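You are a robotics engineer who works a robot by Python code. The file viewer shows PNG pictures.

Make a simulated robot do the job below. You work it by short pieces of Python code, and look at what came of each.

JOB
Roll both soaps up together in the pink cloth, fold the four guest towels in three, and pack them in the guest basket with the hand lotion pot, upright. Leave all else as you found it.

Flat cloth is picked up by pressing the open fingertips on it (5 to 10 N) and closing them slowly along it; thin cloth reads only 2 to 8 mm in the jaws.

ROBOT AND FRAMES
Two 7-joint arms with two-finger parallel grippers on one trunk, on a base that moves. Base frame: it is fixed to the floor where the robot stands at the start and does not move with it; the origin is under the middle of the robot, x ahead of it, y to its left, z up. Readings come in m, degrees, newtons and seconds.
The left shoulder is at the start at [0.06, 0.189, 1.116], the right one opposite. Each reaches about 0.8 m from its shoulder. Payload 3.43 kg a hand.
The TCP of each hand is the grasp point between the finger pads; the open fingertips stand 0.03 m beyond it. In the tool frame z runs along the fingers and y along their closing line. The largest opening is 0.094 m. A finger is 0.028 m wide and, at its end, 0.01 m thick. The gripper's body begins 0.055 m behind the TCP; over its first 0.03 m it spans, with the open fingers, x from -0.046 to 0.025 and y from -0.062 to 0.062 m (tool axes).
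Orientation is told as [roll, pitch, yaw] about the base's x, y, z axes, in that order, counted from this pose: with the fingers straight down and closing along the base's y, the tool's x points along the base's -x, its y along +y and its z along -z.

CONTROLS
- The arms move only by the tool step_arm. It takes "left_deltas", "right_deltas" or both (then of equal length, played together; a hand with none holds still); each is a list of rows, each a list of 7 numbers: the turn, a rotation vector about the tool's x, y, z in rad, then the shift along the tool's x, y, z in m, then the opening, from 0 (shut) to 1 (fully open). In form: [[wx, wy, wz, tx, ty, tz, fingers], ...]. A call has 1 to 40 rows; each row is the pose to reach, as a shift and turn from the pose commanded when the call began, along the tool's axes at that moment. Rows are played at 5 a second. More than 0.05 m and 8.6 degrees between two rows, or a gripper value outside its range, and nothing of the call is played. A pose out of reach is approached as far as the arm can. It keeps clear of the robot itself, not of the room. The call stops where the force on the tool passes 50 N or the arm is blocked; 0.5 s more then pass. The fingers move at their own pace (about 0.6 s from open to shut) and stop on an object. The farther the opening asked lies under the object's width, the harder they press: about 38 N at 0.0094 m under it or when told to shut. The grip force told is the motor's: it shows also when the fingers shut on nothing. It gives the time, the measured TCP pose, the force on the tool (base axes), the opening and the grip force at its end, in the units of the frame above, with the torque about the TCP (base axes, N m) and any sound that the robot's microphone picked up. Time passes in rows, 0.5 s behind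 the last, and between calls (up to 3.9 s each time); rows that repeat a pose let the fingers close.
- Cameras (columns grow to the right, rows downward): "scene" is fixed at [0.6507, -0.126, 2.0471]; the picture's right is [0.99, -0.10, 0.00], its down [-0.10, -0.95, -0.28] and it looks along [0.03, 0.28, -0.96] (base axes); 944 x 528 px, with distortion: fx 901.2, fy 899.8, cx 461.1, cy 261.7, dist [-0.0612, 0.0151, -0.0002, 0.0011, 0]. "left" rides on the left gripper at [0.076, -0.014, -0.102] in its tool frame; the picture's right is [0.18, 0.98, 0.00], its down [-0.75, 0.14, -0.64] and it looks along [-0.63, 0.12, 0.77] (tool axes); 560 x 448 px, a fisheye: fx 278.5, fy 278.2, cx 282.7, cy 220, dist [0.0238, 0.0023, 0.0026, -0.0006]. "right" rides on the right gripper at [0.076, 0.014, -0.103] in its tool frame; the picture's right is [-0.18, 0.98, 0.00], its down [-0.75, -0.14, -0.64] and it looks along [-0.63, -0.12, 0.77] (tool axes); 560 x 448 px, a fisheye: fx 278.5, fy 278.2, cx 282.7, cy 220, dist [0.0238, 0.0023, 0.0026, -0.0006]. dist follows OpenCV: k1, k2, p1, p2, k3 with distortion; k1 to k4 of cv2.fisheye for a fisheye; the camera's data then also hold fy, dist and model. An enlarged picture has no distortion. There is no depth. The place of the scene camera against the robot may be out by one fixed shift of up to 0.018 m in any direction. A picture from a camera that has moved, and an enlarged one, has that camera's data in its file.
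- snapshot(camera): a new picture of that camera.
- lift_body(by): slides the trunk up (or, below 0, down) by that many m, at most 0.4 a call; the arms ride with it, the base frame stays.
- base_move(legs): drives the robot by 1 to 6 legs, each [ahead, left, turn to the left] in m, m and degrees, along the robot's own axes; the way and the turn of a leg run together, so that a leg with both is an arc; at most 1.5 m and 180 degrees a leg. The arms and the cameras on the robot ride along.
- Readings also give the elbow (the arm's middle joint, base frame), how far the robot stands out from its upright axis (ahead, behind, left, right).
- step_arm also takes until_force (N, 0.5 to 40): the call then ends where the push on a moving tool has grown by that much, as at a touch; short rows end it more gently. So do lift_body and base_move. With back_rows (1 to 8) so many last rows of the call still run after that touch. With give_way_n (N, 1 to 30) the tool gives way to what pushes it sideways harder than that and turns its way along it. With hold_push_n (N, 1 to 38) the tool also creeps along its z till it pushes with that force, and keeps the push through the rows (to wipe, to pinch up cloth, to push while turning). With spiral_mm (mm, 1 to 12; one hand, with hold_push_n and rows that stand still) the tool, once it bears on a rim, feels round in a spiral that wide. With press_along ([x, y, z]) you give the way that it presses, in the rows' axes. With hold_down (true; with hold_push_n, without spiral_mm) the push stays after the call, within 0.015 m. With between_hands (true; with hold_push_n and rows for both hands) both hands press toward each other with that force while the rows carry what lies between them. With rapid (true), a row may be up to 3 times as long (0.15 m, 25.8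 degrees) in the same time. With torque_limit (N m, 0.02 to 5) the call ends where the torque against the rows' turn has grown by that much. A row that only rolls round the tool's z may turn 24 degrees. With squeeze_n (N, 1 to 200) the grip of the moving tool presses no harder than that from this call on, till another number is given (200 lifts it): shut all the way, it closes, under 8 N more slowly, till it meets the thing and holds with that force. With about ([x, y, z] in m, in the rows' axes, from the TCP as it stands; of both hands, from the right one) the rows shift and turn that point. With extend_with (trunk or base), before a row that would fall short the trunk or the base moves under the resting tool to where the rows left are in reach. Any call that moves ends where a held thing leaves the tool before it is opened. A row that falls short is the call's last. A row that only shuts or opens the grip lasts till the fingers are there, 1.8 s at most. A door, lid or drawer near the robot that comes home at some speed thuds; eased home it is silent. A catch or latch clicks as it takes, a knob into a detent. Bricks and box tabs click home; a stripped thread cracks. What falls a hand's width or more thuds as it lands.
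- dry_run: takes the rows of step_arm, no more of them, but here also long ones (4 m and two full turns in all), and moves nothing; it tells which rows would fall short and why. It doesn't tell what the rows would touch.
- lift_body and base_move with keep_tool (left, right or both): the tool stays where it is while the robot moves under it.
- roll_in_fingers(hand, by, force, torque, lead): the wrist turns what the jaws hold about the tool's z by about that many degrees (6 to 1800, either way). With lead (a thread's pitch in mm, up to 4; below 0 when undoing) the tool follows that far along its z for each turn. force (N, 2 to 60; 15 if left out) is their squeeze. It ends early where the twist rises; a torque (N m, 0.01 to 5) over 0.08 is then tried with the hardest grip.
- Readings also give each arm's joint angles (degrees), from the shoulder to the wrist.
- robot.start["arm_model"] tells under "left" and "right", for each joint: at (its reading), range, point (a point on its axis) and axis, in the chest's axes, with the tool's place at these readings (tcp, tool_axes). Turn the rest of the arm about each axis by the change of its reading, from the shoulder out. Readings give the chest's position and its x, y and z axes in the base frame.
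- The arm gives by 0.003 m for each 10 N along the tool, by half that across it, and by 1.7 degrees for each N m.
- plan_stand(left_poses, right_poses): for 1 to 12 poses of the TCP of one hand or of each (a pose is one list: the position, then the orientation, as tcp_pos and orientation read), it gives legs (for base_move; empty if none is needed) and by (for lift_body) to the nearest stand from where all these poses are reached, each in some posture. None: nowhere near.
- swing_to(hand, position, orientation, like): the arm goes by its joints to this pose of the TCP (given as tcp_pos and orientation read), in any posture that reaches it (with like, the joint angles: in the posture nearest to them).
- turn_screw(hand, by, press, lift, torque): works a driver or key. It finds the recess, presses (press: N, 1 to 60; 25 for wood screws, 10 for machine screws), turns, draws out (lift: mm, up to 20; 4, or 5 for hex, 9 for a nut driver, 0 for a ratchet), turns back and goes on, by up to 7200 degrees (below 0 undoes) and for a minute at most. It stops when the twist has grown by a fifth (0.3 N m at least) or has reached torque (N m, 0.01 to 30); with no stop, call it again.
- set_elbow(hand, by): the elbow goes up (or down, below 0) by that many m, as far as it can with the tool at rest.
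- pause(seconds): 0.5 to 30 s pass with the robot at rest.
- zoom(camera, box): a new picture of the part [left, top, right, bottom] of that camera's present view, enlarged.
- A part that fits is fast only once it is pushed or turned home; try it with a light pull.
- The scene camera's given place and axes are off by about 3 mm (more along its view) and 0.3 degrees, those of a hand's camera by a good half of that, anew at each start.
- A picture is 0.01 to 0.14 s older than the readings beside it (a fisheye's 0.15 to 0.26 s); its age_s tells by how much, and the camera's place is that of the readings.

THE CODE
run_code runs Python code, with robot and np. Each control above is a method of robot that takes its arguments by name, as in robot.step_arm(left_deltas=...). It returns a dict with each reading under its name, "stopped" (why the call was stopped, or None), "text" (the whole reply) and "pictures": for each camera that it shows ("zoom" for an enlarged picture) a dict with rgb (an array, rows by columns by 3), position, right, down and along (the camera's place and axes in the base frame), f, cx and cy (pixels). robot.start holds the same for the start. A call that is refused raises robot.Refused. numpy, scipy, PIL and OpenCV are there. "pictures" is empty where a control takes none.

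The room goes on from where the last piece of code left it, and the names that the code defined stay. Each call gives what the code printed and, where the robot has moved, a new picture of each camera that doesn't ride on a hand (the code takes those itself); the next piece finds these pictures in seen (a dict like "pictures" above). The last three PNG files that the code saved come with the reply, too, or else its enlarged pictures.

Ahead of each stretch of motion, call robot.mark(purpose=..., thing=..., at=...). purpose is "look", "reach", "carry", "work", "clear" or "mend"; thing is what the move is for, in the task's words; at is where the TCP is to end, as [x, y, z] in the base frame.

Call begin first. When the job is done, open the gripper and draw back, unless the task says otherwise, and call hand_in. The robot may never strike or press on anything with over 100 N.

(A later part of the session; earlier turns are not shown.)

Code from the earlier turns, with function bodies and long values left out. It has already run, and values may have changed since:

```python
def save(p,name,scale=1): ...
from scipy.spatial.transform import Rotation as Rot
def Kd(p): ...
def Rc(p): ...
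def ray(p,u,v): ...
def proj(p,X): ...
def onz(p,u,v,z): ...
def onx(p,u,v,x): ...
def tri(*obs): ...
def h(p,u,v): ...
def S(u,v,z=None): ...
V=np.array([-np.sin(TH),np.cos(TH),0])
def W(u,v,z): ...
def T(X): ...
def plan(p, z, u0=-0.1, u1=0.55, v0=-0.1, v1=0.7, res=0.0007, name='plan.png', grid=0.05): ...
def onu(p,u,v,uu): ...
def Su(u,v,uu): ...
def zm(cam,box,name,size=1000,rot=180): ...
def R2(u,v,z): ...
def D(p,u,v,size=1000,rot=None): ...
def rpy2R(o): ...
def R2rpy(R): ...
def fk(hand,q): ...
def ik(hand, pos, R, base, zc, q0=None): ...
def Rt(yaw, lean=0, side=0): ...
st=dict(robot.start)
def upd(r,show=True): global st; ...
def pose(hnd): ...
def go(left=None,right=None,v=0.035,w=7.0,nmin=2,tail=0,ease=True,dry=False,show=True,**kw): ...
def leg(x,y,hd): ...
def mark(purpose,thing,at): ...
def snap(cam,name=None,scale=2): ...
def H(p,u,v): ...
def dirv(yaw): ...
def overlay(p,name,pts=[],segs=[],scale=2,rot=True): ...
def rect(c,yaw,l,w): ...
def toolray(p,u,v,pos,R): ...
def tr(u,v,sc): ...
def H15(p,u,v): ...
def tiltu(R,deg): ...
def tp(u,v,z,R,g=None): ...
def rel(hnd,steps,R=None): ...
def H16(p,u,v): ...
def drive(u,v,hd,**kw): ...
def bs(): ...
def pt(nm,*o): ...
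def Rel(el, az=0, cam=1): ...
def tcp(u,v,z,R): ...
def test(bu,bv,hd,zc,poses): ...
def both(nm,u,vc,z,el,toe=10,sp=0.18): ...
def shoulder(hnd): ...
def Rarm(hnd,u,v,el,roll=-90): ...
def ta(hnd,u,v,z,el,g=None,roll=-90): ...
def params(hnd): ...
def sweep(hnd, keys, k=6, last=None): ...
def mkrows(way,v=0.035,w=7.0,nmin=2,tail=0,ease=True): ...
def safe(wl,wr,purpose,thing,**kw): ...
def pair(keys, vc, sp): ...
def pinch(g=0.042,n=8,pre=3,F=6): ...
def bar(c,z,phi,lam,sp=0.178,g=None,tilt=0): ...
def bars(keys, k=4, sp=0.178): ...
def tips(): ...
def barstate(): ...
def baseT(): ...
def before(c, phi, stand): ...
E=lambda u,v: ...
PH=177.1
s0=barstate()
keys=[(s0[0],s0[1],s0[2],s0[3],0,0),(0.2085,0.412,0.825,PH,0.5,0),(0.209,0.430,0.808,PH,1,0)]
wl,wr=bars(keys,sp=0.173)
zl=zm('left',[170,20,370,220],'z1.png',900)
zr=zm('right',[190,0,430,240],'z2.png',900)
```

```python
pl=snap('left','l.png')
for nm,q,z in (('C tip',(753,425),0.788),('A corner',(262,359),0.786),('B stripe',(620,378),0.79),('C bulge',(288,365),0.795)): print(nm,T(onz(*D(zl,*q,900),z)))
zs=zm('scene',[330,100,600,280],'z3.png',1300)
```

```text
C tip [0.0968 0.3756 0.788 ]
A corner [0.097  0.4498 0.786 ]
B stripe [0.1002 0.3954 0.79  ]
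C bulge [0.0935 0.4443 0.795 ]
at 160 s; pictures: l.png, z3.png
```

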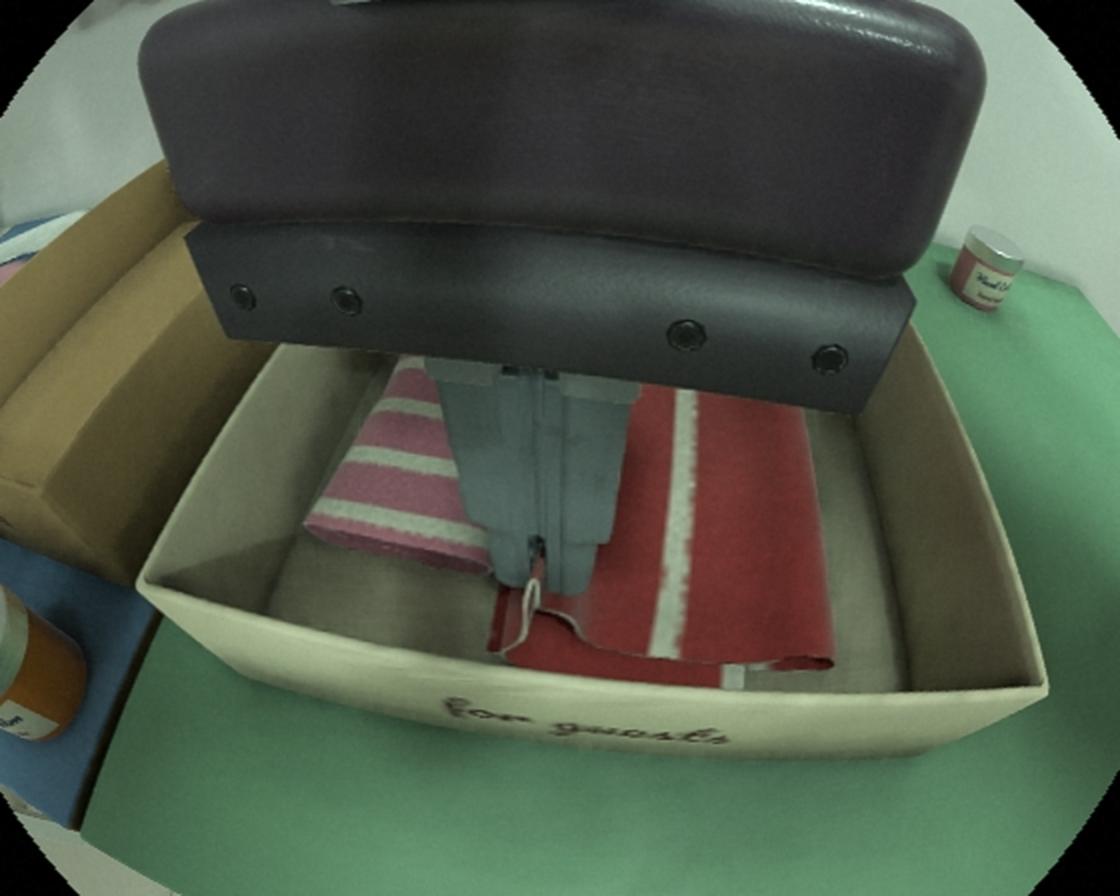

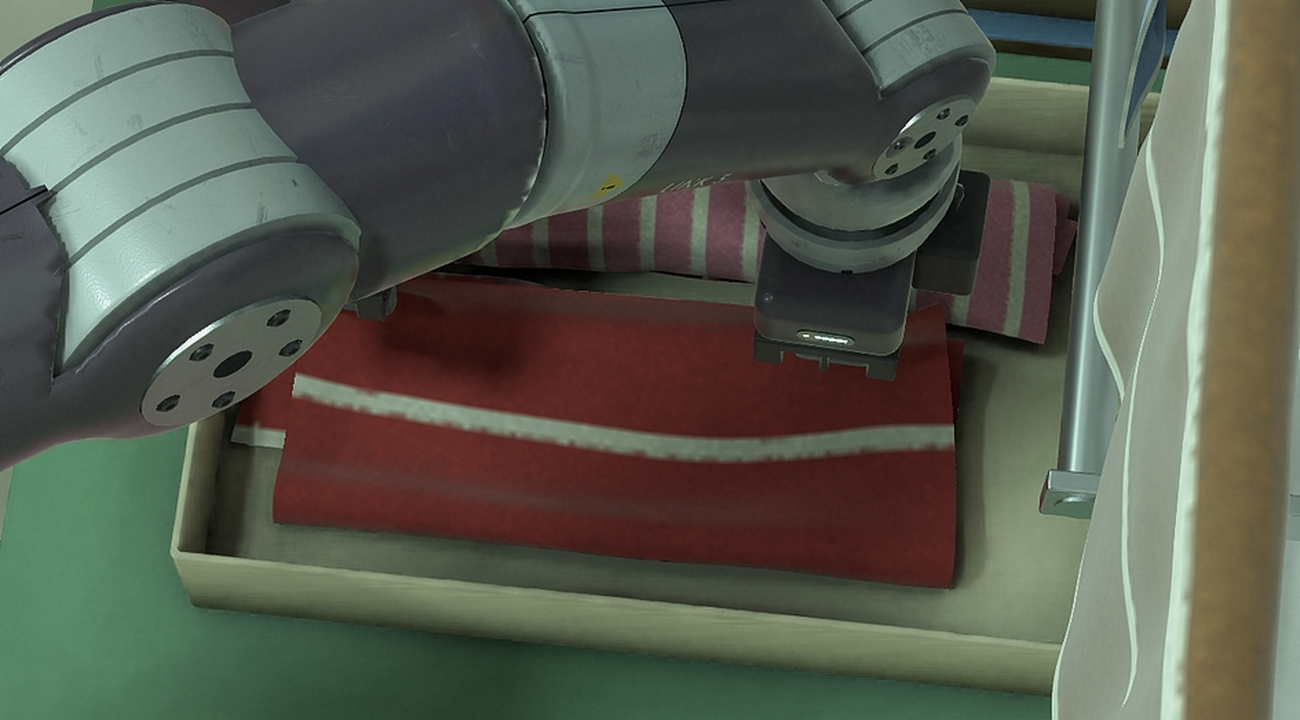

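```python
print(tips(),barstate(),baseT())
ps=snap('scene','s.png')
zm('scene',[330,150,630,350],'z.png')
```

```text
[array([0.1221, 0.4341, 0.8071]), array([0.2953, 0.4255, 0.8086])] [np.float64(0.20870315764610442), np.float64(0.4298006492068484), np.float64(0.8078529014207891), np.float64(177.13888236758493), np.float64(0.17345634901550588)] (np.float64(-0.2806581261912598), np.float64(0.22179559644988348), np.float64(30.099999999999994))
at 160 s; pictures: s.png, z.png
```

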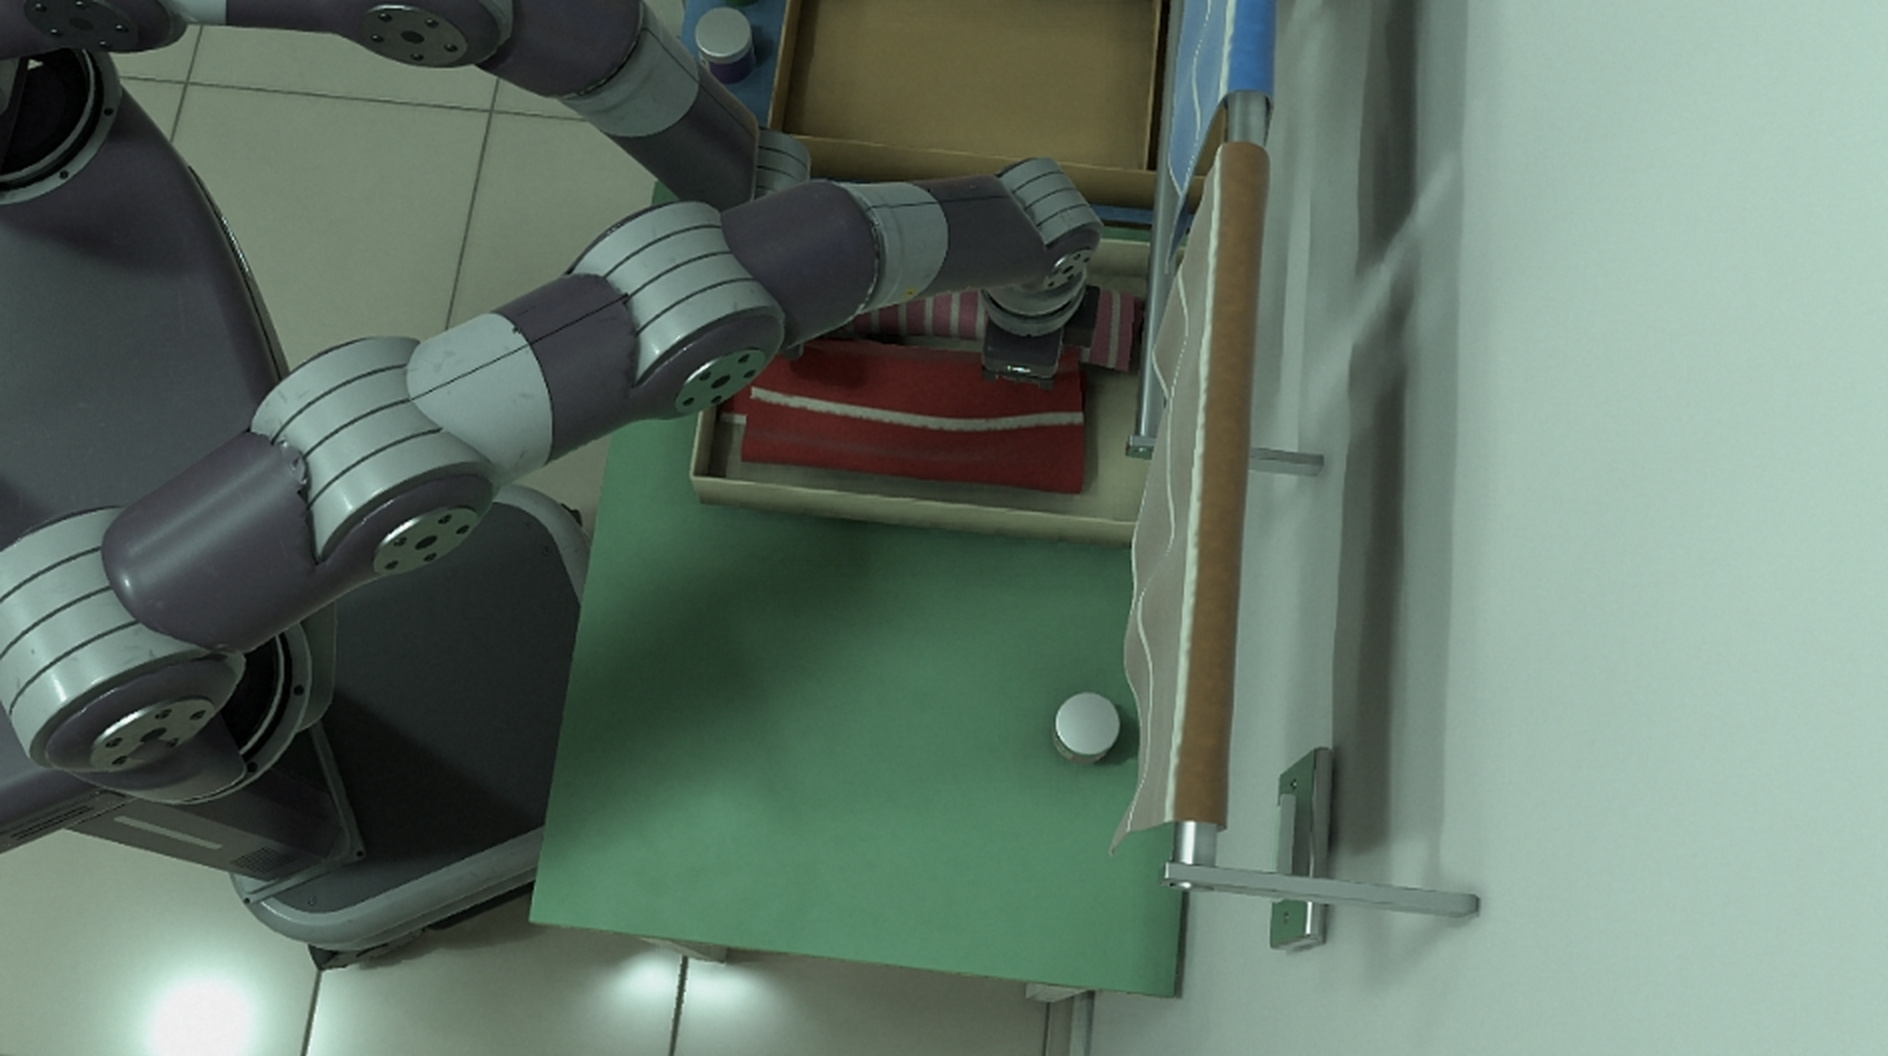

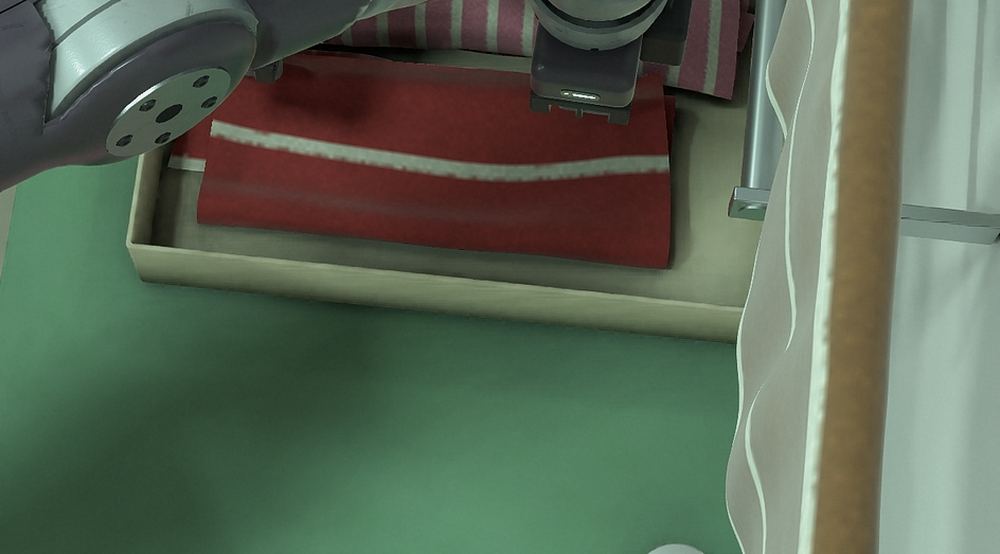

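```python
pl=snap('left','l.png');pr=snap('right','r.png')
print(st['left_gripper_width'],st['right_gripper_width'],st['left_joint angles'],st['right_joint angles'])
```

```text
0.0028 0.0025 [-27.3, 60.1, 19.1, 77.0, 0.9, 23.1, -6.3] [-8.6, 81.6, 5.3, 44.8, -0.9, 47.6, 41.9]
at 160 s; pictures: l.png, r.png
```

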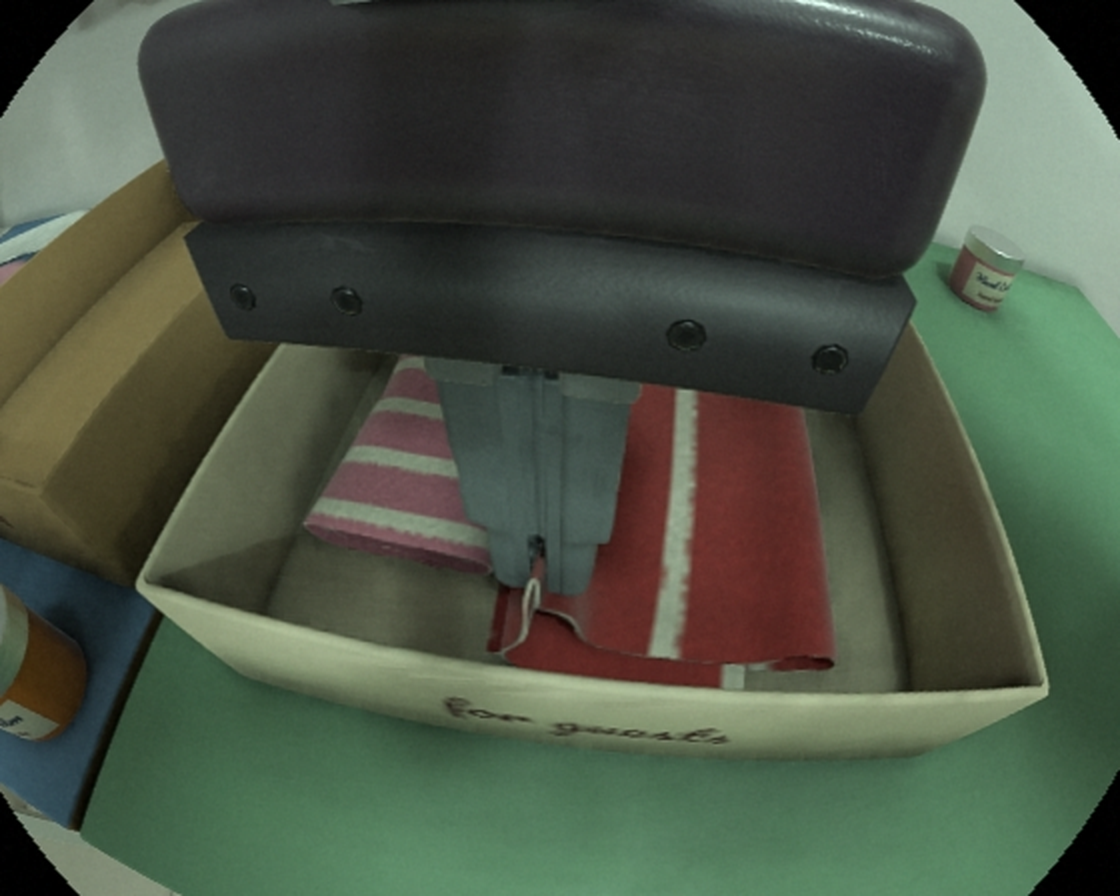

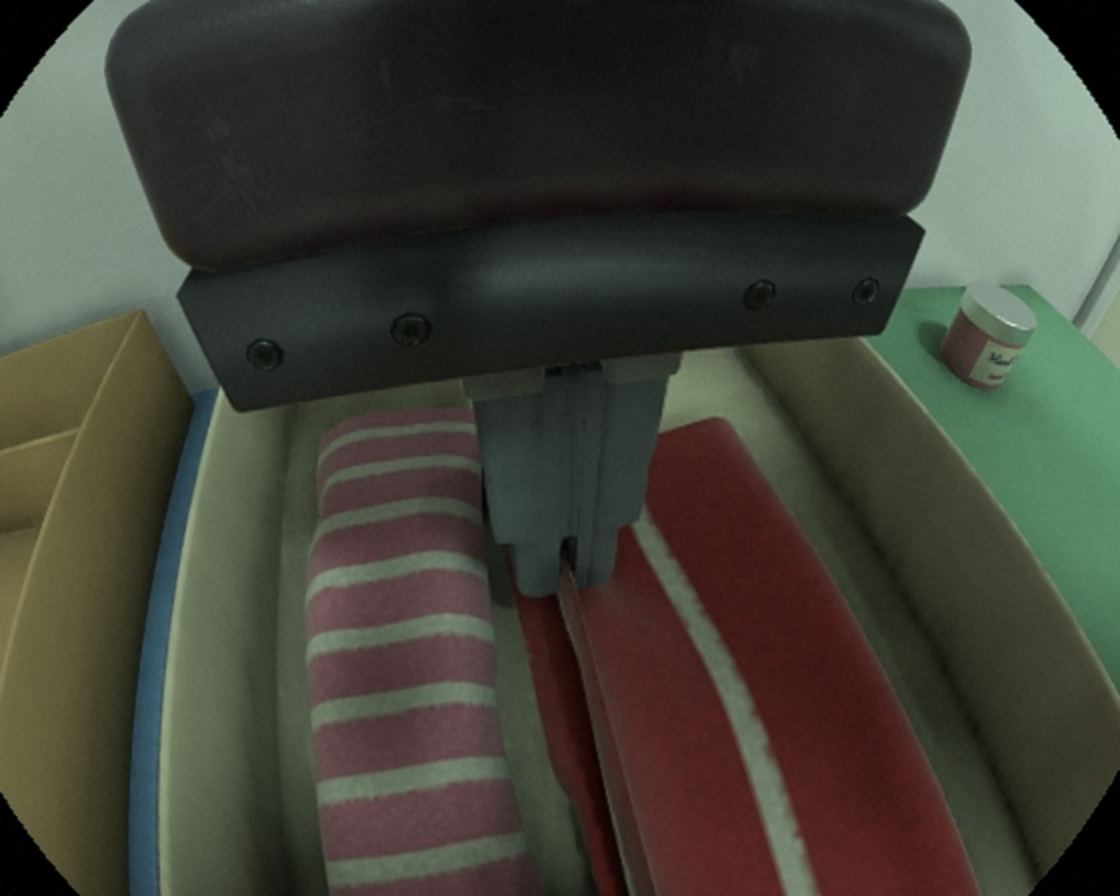

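```python
steps=[(0,0.0,-0.002,0.010),(0,0.002,-0.001,0.016),(0,0.008,0.006,0.016),(0,0.017,0.016,0.016),(0,0.020,0.035,0.02),(-0.005,0.012,0.075,0.03)]
wl=rel('left',steps);wr=rel('right',steps)
r=safe(wl,wr,'clear','red guest towel',v=[0.0012,0.0012,0.005,0.007,0.014,0.025],ease=False)
pl=snap('left','l.png');pr=snap('right','r.png');pz=zm('scene',[330,150,630,350],'z.png')
```

```text
11 rows; every row is in reach
t 163.2 stopped None
  left T [0.117  0.4471 0.9121] rpy [-0.4, -0.8, -15.4] F [0.2, 0.1, 0.0] w 0.0304 gf 0.1 q [-25.6, 47.7, 18.8, 85.1, 1.0, 27.4, -8.0]
  right T [0.2905 0.438  0.9132] rpy [-0.1, -1.0, -15.4] F [0.2, 0.0, 0.0] w 0.0301 gf 0.0 q [-9.9, 70.3, 5.9, 52.0, -1.0, 51.1, 43.4]
   left joints allow a turn about the tool's z of: [160.0, -180.0] | right joints allow a turn about the tool's z of: [130.0, -210.0]
at 163 s; pictures: scene, l.png, r.png, z.png
```

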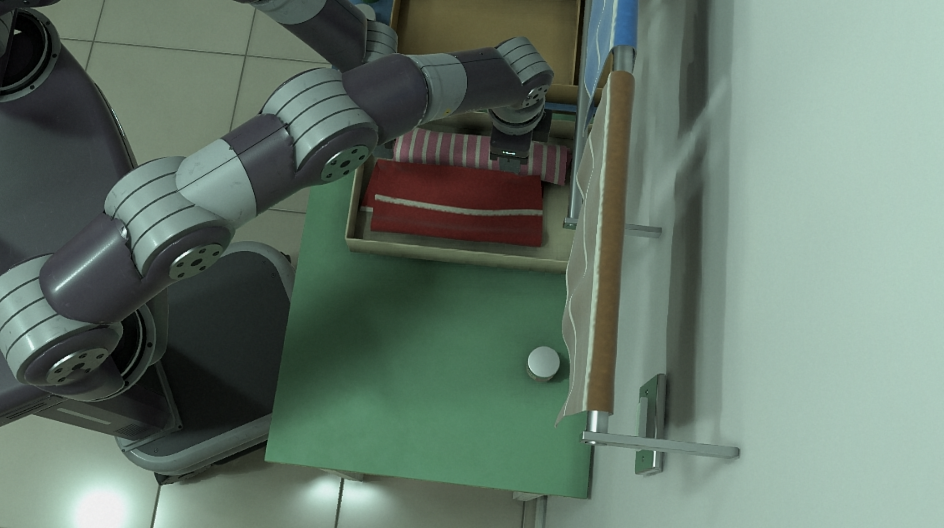

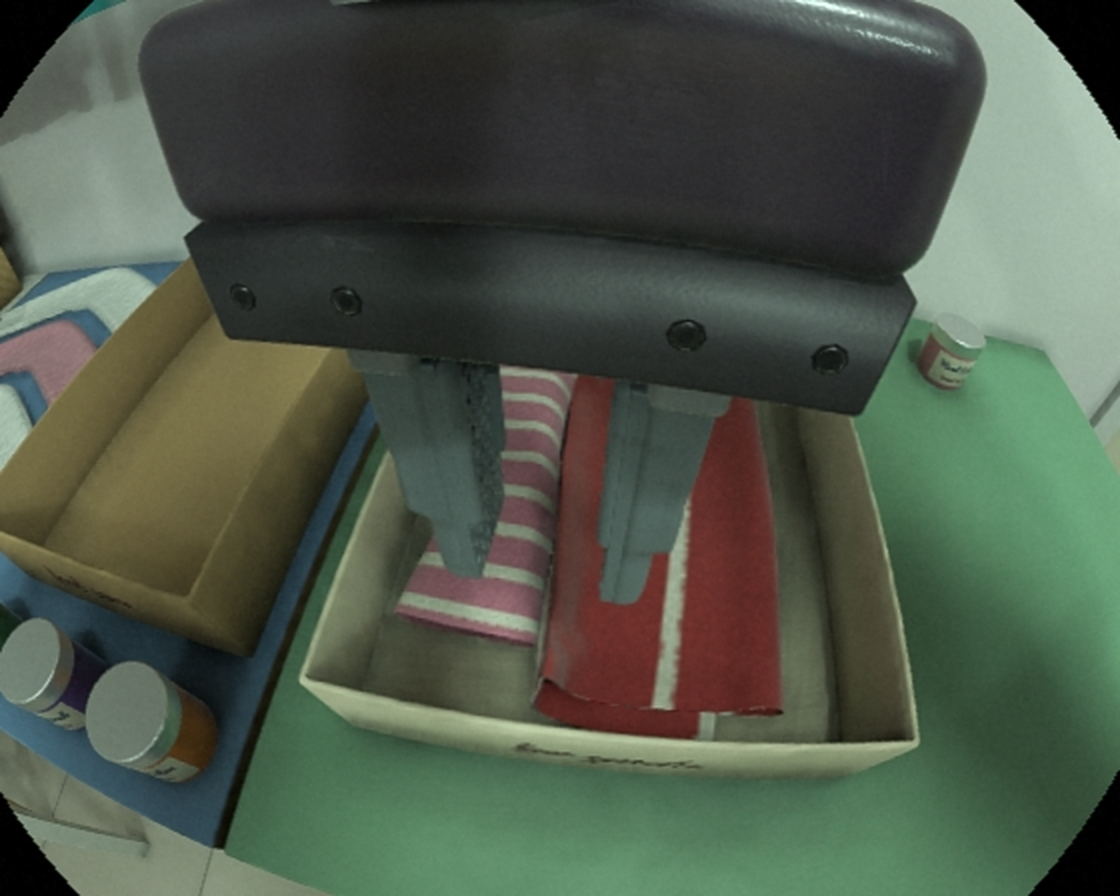

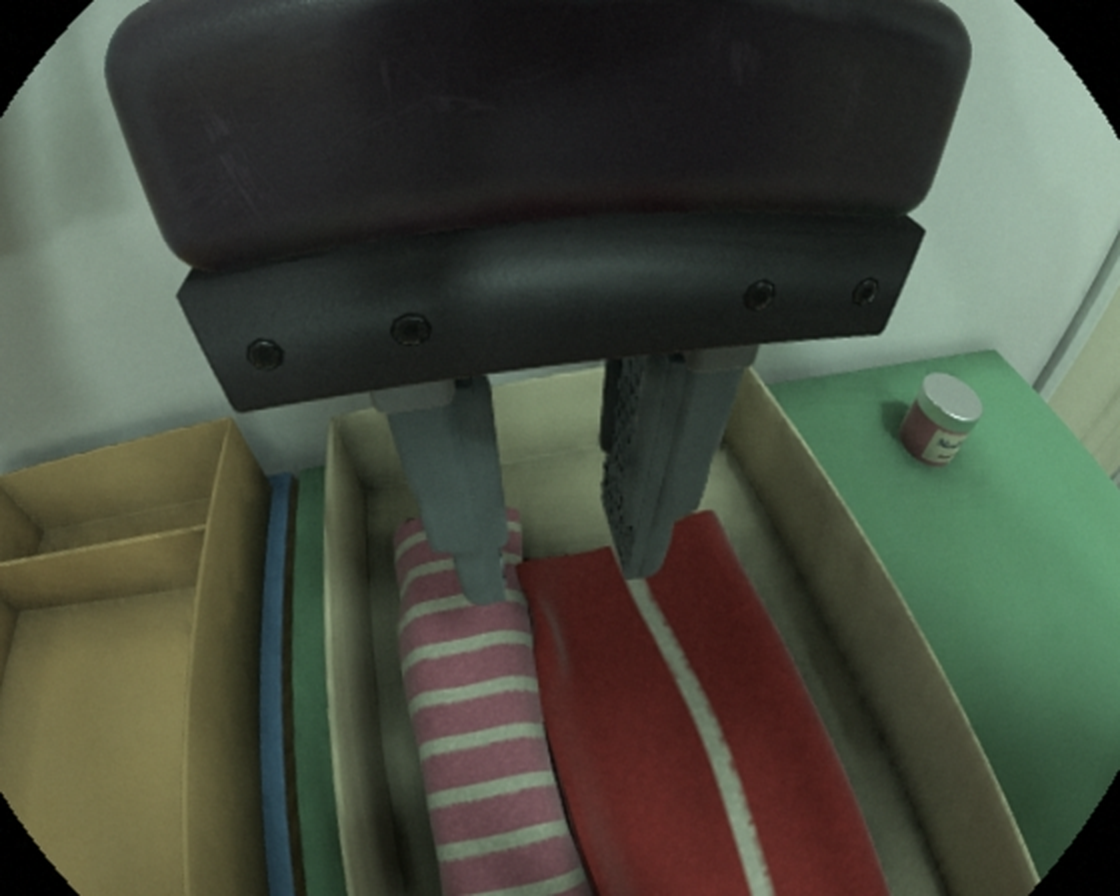

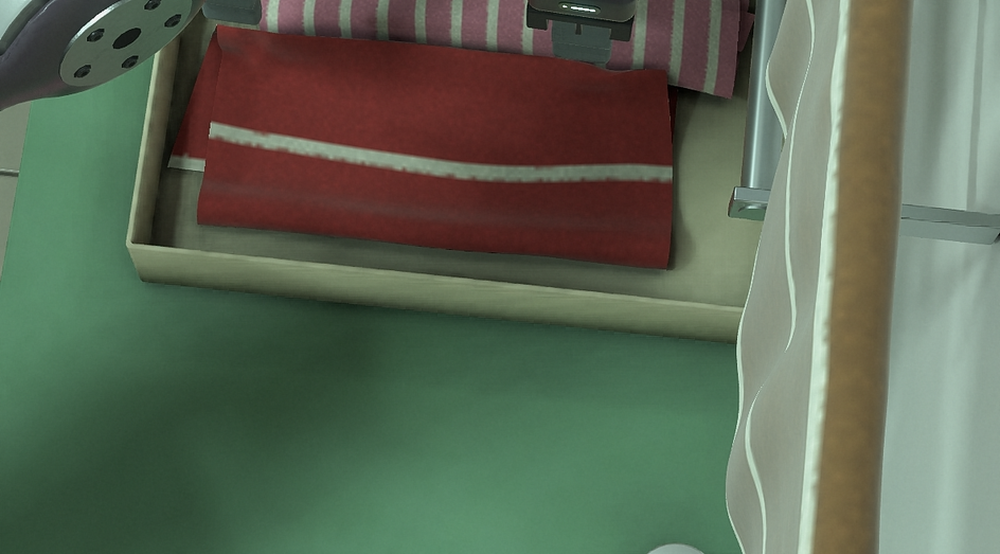

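```python
ps=snap('scene')
plan(pz,0.792,0.05,0.45,0.29,0.55,res=0.0004,name='plan.png',grid=0.02)
pzl=zm('left',[150,60,320,160],'zl.png',1200)
pzr=zm('right',[170,120,330,230],'zr.png',1200)
```

```text
at 163 s; pictures: plan.png, zl.png, zr.png
```

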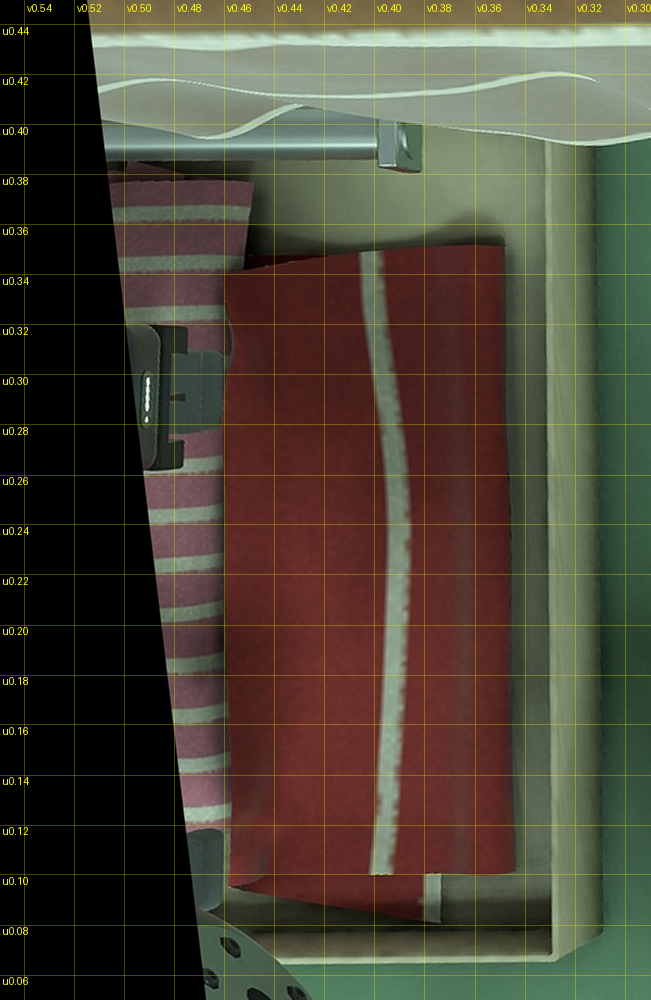

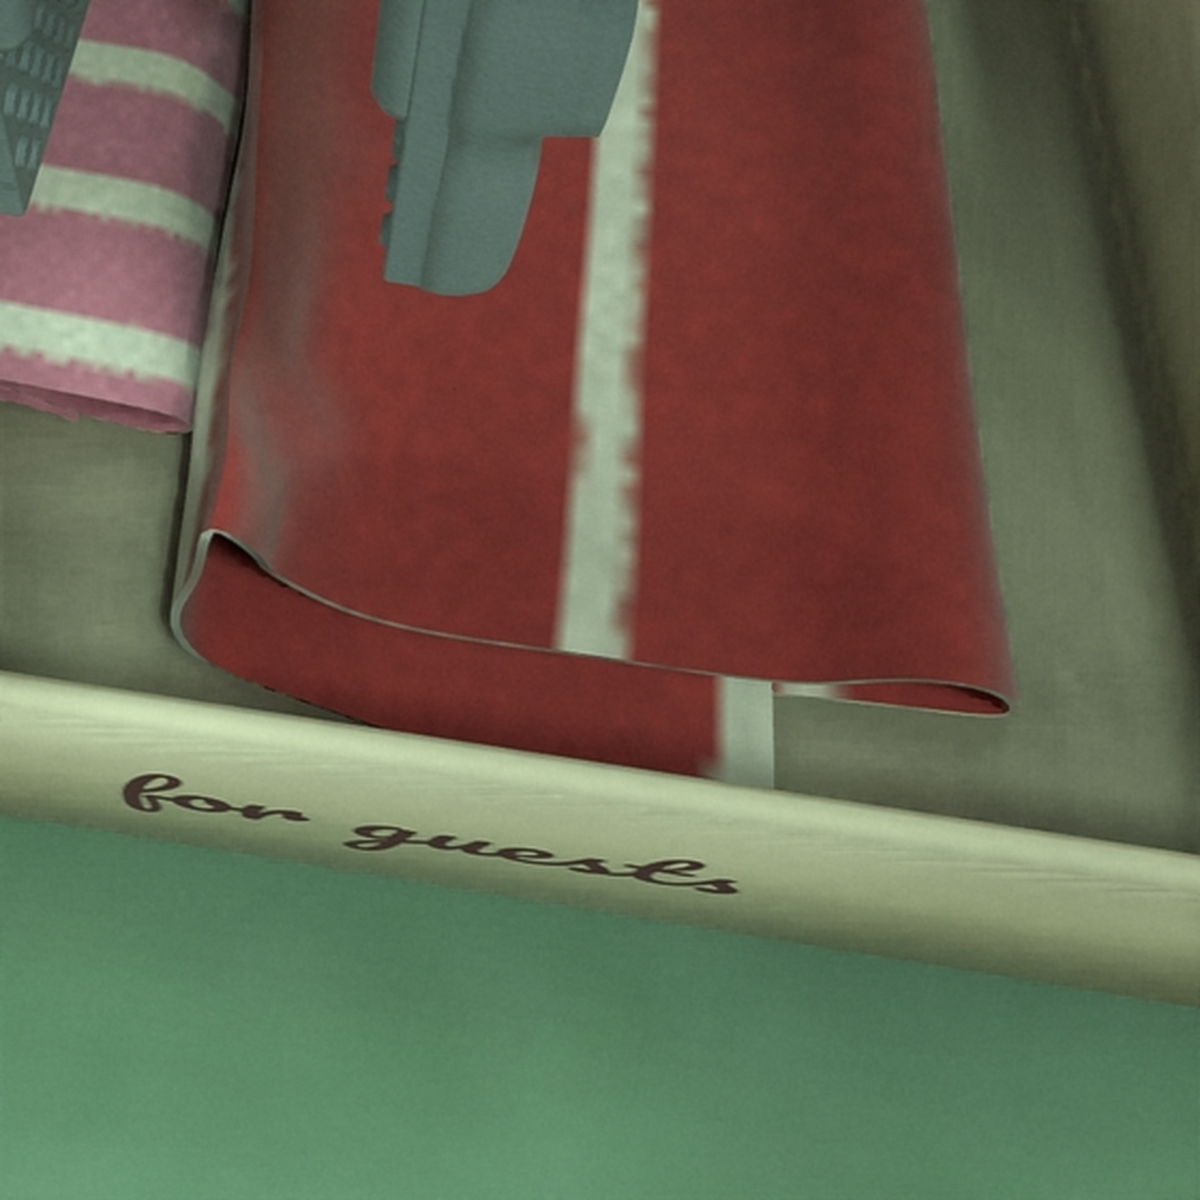

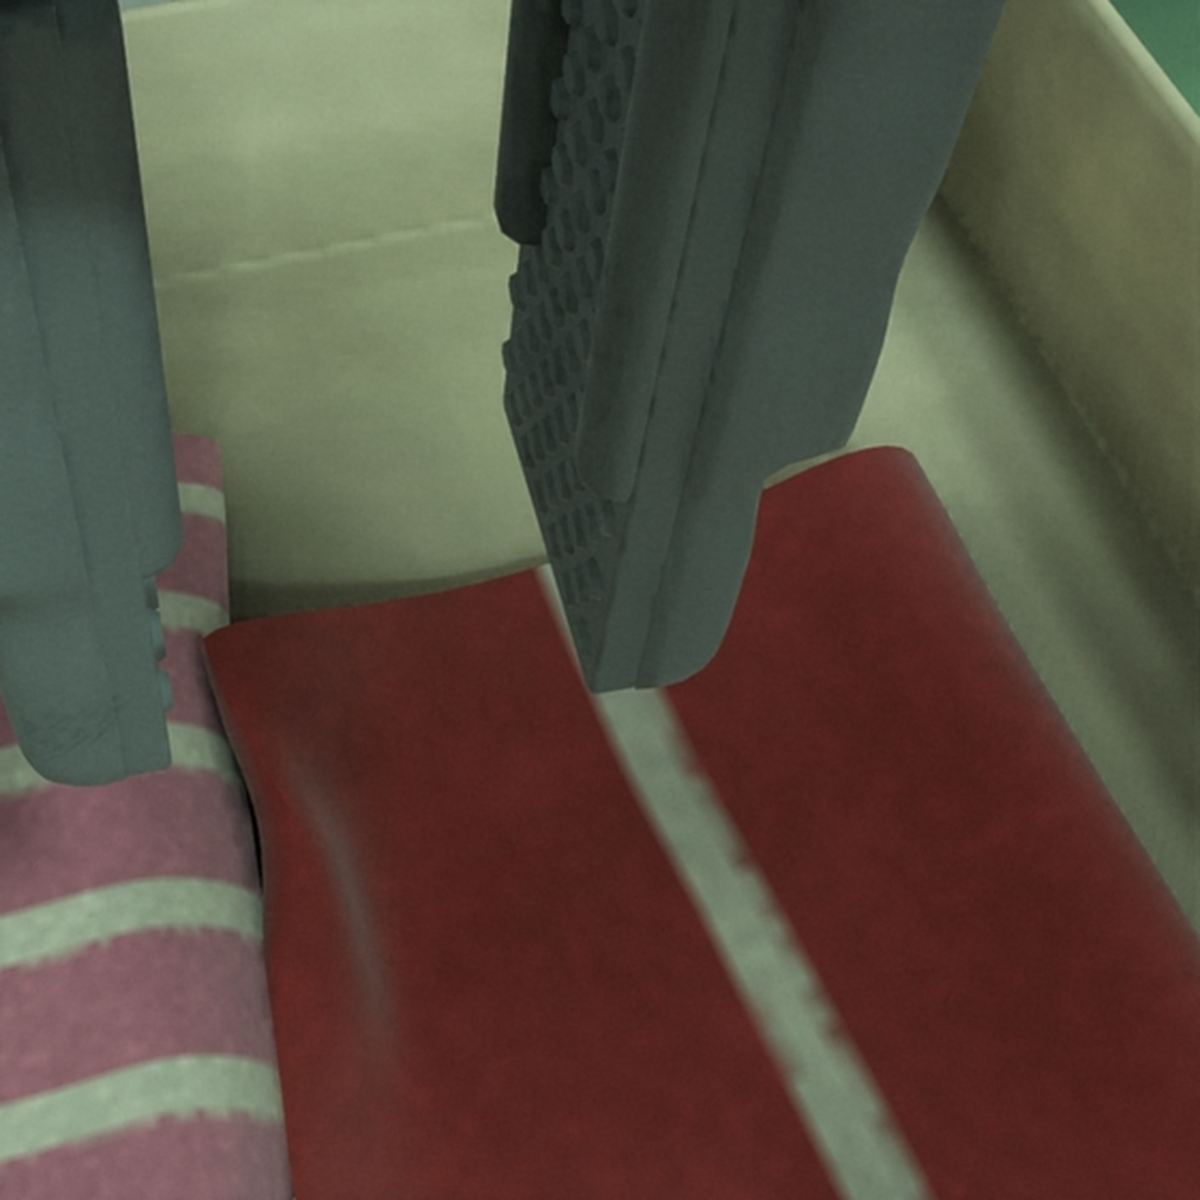

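```python
print(r['text'])
def Rflat(el,roll=-90,az=0): return Rot.from_euler('z',az,degrees=True).as_matrix()@Rot.from_rotvec(-V*np.radians(el+90)).as_matrix()@Rt(roll)
def ps_(nm,u,z,el,vc,sp=0.176):
    o=[]
    for hnd,s in (('left',1),('right',-1)):
        az=np.degrees(np.arctan2(s*sp/2-s*0.189,u+0.37));R=Rflat(el,-90,az)
        o.append((nm,hnd,T(tp(u,vc+s*sp/2,z,R)[0]),R))
    return o
for bu in (-0.445,-0.425):
  for zc in (1.2,1.26):
    print(bu,zc)
    test(bu,0.155,0,zc,ps_('grip40',0.363,1.299,40,0.155)+ps_('grip30',0.366,1.295,30,0.155)+ps_('lay0',-0.018,1.07,-46,0.155)+ps_('lay1',0.0,0.975,-52,0.155))
```

```text
t: 163.2
left_tcp_pos: [0.5977, 0.3996, 0.9121]
left_orientation: [-0.4, -0.8, -15.4]
left_ft_force: [0.2, 0.1, 0.0]
left_torque: [-0.03, 0.03, -0.01]
left_gripper_width: 0.0304
left_finger_force: 0.1
left_joint angles: [-25.6, 47.7, 18.8, 85.1, 1.0, 27.4, -8.0]
left_elbow: [0.435, 0.4239, 1.3398]
right_tcp_pos: [0.7651, 0.3529, 0.9132]
right_orientation: [-0.1, -1.0, -15.4]
right_ft_force: [0.2, 0.0, 0.0]
right_torque: [-0.01, 0.03, -0.01]
right_gripper_width: 0.0301
right_finger_force: 0.0
right_joint angles: [-9.9, 70.3, 5.9, 52.0, -1.0, 51.1, 43.4]
right_elbow: [0.55, 0.2461, 1.2599]
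left joints allow a turn about the tool's z of: [160.0, -180.0]
right joints allow a turn about the tool's z of: [130.0, -210.0]
trunk travel left (down, up): [-0.774, 0.216]
robot x, y, heading: [0.1605, 0.2665, 17.5]
stands out: [0.65, 0.26, 0.28, 0.27]
chest position: [0.1634, 0.2664, 1.2018]
chest axes: [[0.9545, 0.2981, -0.003], [-0.2981, 0.9545, 0.0003], [0.003, 0.0006, 1.0]]
-0.445 1.2
  grip40       left  err 0.0 margin 30 [ -8.  76.   4.  35.  -0. -65. -90.]
  grip40       right err 0.0 margin 30 [ -8.  76.   4.  35.  -0. -65.  90.]
  grip30       left  err 0.0 margin 38 [ -8.  63.  12.  45.  -0. -60. -90.]
  grip30       right err 0.0 margin 38 [ -8.  63.  12.  45.  -0. -60.  90.]
  lay0         left  err 0.0 margin 14 [-15.  -2.  30. 133.  -2. -25. -89.]
  lay0         right err 0.0 margin 14 [-15.  -2.  30. 133.  -2. -25.  91.]
  lay1         left  err 0.0 margin 27 [-14.  13.  39. 120.  -1. -30. -90.]
  lay1         right err 0.0 margin 27 [-14.  14.  39. 120.  -1. -30.  90.]
-0.445 1.26
  grip40       left  err 0.0 margin 25 [ -8.  89.  -1.  29.  -0. -66. -90.]
  grip40       right err 0.0 margin 25 [ -8.  88.  -1.  29.  -0. -67.  90.]
  grip30       left  err 0.0 margin 36 [ -8.  71.  10.  43.  -0. -64. -90.]
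  grip30       right err 0.0 margin 36 [ -8.  71.  10.  43.  -0. -64.  90.]
  lay0         left  err 0.0 margin 20 [-15.   6.  41. 127.  -2. -37. -90.]
  lay0         right err 0.0 margin 20 [-15.   6.  40. 127.  -1. -37.  90.]
  lay1         left  err 0.0 margin 36 [-14.  23.  46. 111.  -1. -39. -90.]
  lay1         right err 0.0 margin 36 [-14.  23.  46. 111.  -1. -38.  90.]
-0.425 1.2
  grip40       left  err 0.0 margin 38 [ -8.  67.  12.  43.   0. -72. -90.]
  grip40       right err 0.0 margin 38 [ -8.  67.  12.  43.   0. -72.  90.]
  grip30       left  err 0.0 margin 44 [ -8.  56.  18.  50.  -0. -64. -90.]
  grip30       right err 0.0 margin 44 [ -8.  56.  18.  50.   0. -64.  90.]
  lay0         left  err 0.0 margin 10 [-16.  -5.  31. 137.  -0. -26. -90.]
  lay0         right err 0.0 margin 10 [-16.  -5.  31. 137.   1. -26.  90.]
  lay1         left  err 0.0 margin 25 [-15.  11.  42. 122.  -0. -33. -90.]
  lay1         right err 0.0 margin 25 [-16.  11.  42. 122.   0. -33.  90.]
-0.425 1.26
  grip40       left  err 0.0 margin 35 [ -8.  77.   9.  39.   0. -75. -90.]
  grip40       right err 0.0 margin 35 [ -8.  77.   9.  39.   0. -75.  90.]
  grip30       left  err 0.0 margin 44 [ -8.  64.  18.  48.  -0. -69. -90.]
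  grip30       right err 0.0 margin 44 [ -8.  64.  18.  48.   0. -69.  90.]
  lay0         left  err 0.0 margin 17 [-16.   3.  42. 130.   0. -40. -90.]
  lay0         right err 0.0 margin 17 [-16.   3.  42. 130.   0. -40.  90.]
  lay1         left  err 0.0 margin 33 [-15.  21.  49. 114.  -0. -41. -90.]
  lay1         right err 0.0 margin 33 [-16.  21.  49. 114.   0. -41.  90.]
at 163 s; pictures: none, as the robot has not moved
```

```python
mark('reach','brown guest towel',W(0.32,0.24,1.26))
r=drive(-0.435,0.16,0)
print(tips());print(params('left'),params('right'))
```

```text
t 165.2 stopped None
  left T [0.0229 0.1569 0.9111] rpy [-0.4, -0.8, -45.2] F [-0.1, -0.2, 0.1] w 0.0304 gf 0.0 q [-25.6, 47.9, 18.8, 85.0, 1.0, 27.5, -8.0]
  right T [0.1691 0.0623 0.9121] rpy [-0.2, -0.9, -45.3] F [0.1, -0.1, -0.1] w 0.0301 gf 0.0 q [-9.9, 70.5, 5.8, 51.7, -1.0, 51.2, 43.3]
base T [-0.4371  0.158 ] hd 0.1 chest z 1.2017
[array([0.0232, 0.1565, 0.8811]), array([0.1694, 0.0619, 0.8821])]
[np.float64(0.023159383033450838), np.float64(0.15645288417004838), np.float64(0.8811036552872964), np.float64(-89.25422564158191), np.float64(-6.9437866540566775), 0.029999999999999995] [np.float64(0.1694145521458185), np.float64(0.0619169132609014), np.float64(0.8821038837732685), np.float64(-89.46999380454598), np.float64(-42.38027477855628), 0.029999999999999995]
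at 165 s; pictures: scene
```

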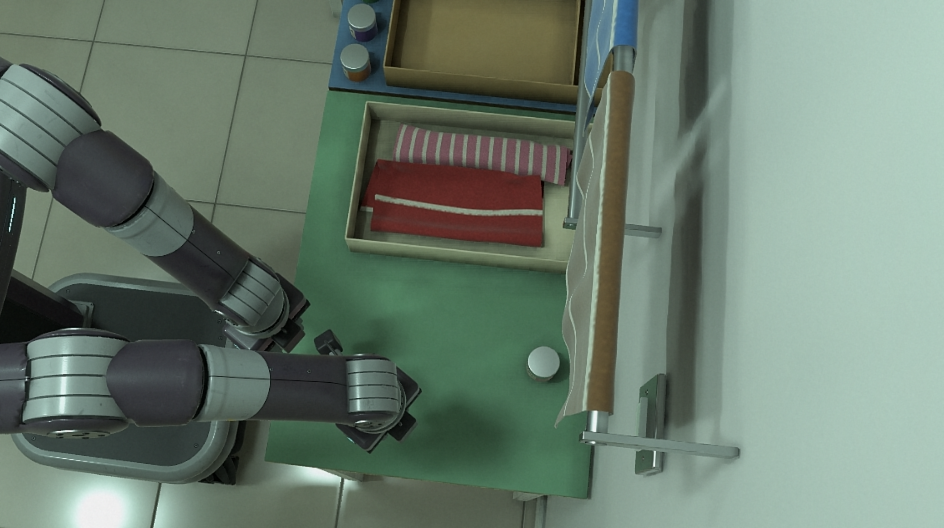

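```python
pz=zm('scene',[520,40,680,460],'z.png',500)
ps=seen['scene']
for nm,(x,y),z in (('top right',(600,412),1.455),('top left',(622,71),1.455),('hem right',(557,425),1.278)):
    print(nm,T(onz(ps,x,y,z)))
vc=0.153
wl=sweep('left',[(0.085,0.235,0.97,-58,-50,0.04),(0.17,vc+0.088,1.10,-12,-85,0.055),(0.25,vc+0.088,1.205,24,-90,0.066),(0.313,vc+0.088,1.257,40,-90,0.066)])
wr=sweep('right',[(0.16,0.06,0.97,-62,-68,0.04),(0.19,vc-0.088,1.10,-12,-88,0.055),(0.25,vc-0.088,1.205,24,-90,0.066),(0.313,vc-0.088,1.257,40,-90,0.066)])
print([round(float(np.linalg.norm(a[0]-b[0])),3) for a,b in zip(wl,wr)])
r=go(wl,wr,v=0.04,w=7.5,dry=True)
```

```text
top right [0.3651 0.0276 1.455 ]
top left [0.3625 0.2779 1.455 ]
hem right [0.3542 0.0369 1.278 ]
[0.177, 0.182, 0.188, 0.193, 0.197, 0.197, 0.195, 0.193, 0.191, 0.19, 0.189, 0.188, 0.187, 0.187, 0.186, 0.186, 0.185, 0.185, 0.184, 0.184, 0.184, 0.183, 0.183, 0.183]
23 rows; every row is in reach
at 165 s; pictures: scene, z.png
```

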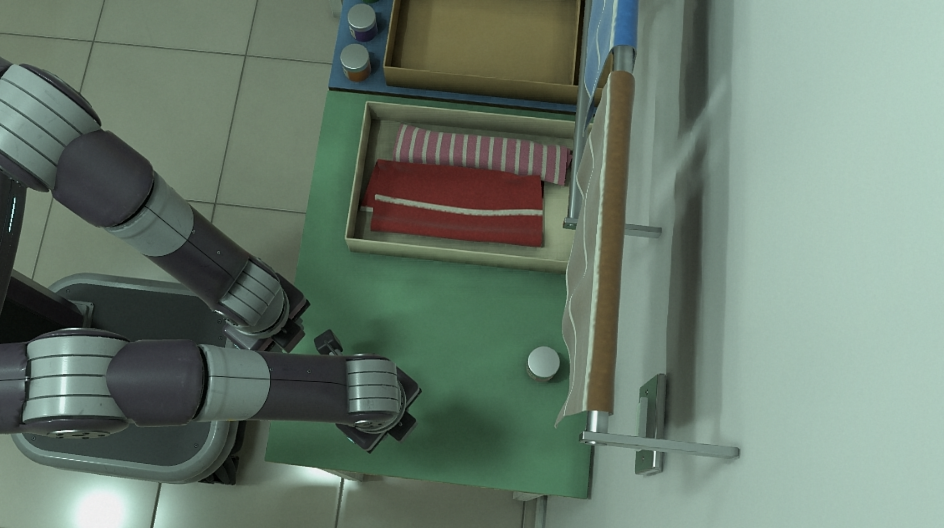

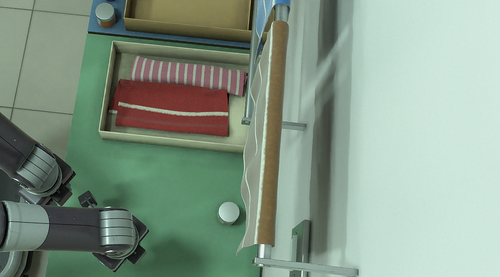

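```python
r=safe(wl,wr,'reach','brown guest towel',v=0.04,w=7.5)
pl=snap('left','l.png');pr=snap('right','r.png');print(tips())
```

```text
23 rows; every row is in reach
t 170.2 stopped None
  left T [0.2877 0.2446 1.2397] rpy [130.4, 0.0, -111.4] F [-0.8, -3.1, -0.8] w 0.0667 gf 0.0 q [-9.0, 58.2, 24.3, 52.4, 0.0, -85.4, -90.0]
  right T [0.2873 0.0624 1.2403] rpy [130.3, -0.1, -94.5] F [-1.4, 0.1, 2.5] w 0.0651 gf 0.0 q [-7.8, 57.2, 25.4, 52.8, -0.2, -85.9, 90.0]
   left joints allow a turn about the tool's z of: [80.0, -260.0] | right joints allow a turn about the tool's z of: [80.0, -260.0]
[array([0.3103, 0.2411, 1.2591]), array([0.3099, 0.0657, 1.2597])]
at 170 s; pictures: scene, l.png, r.png
```

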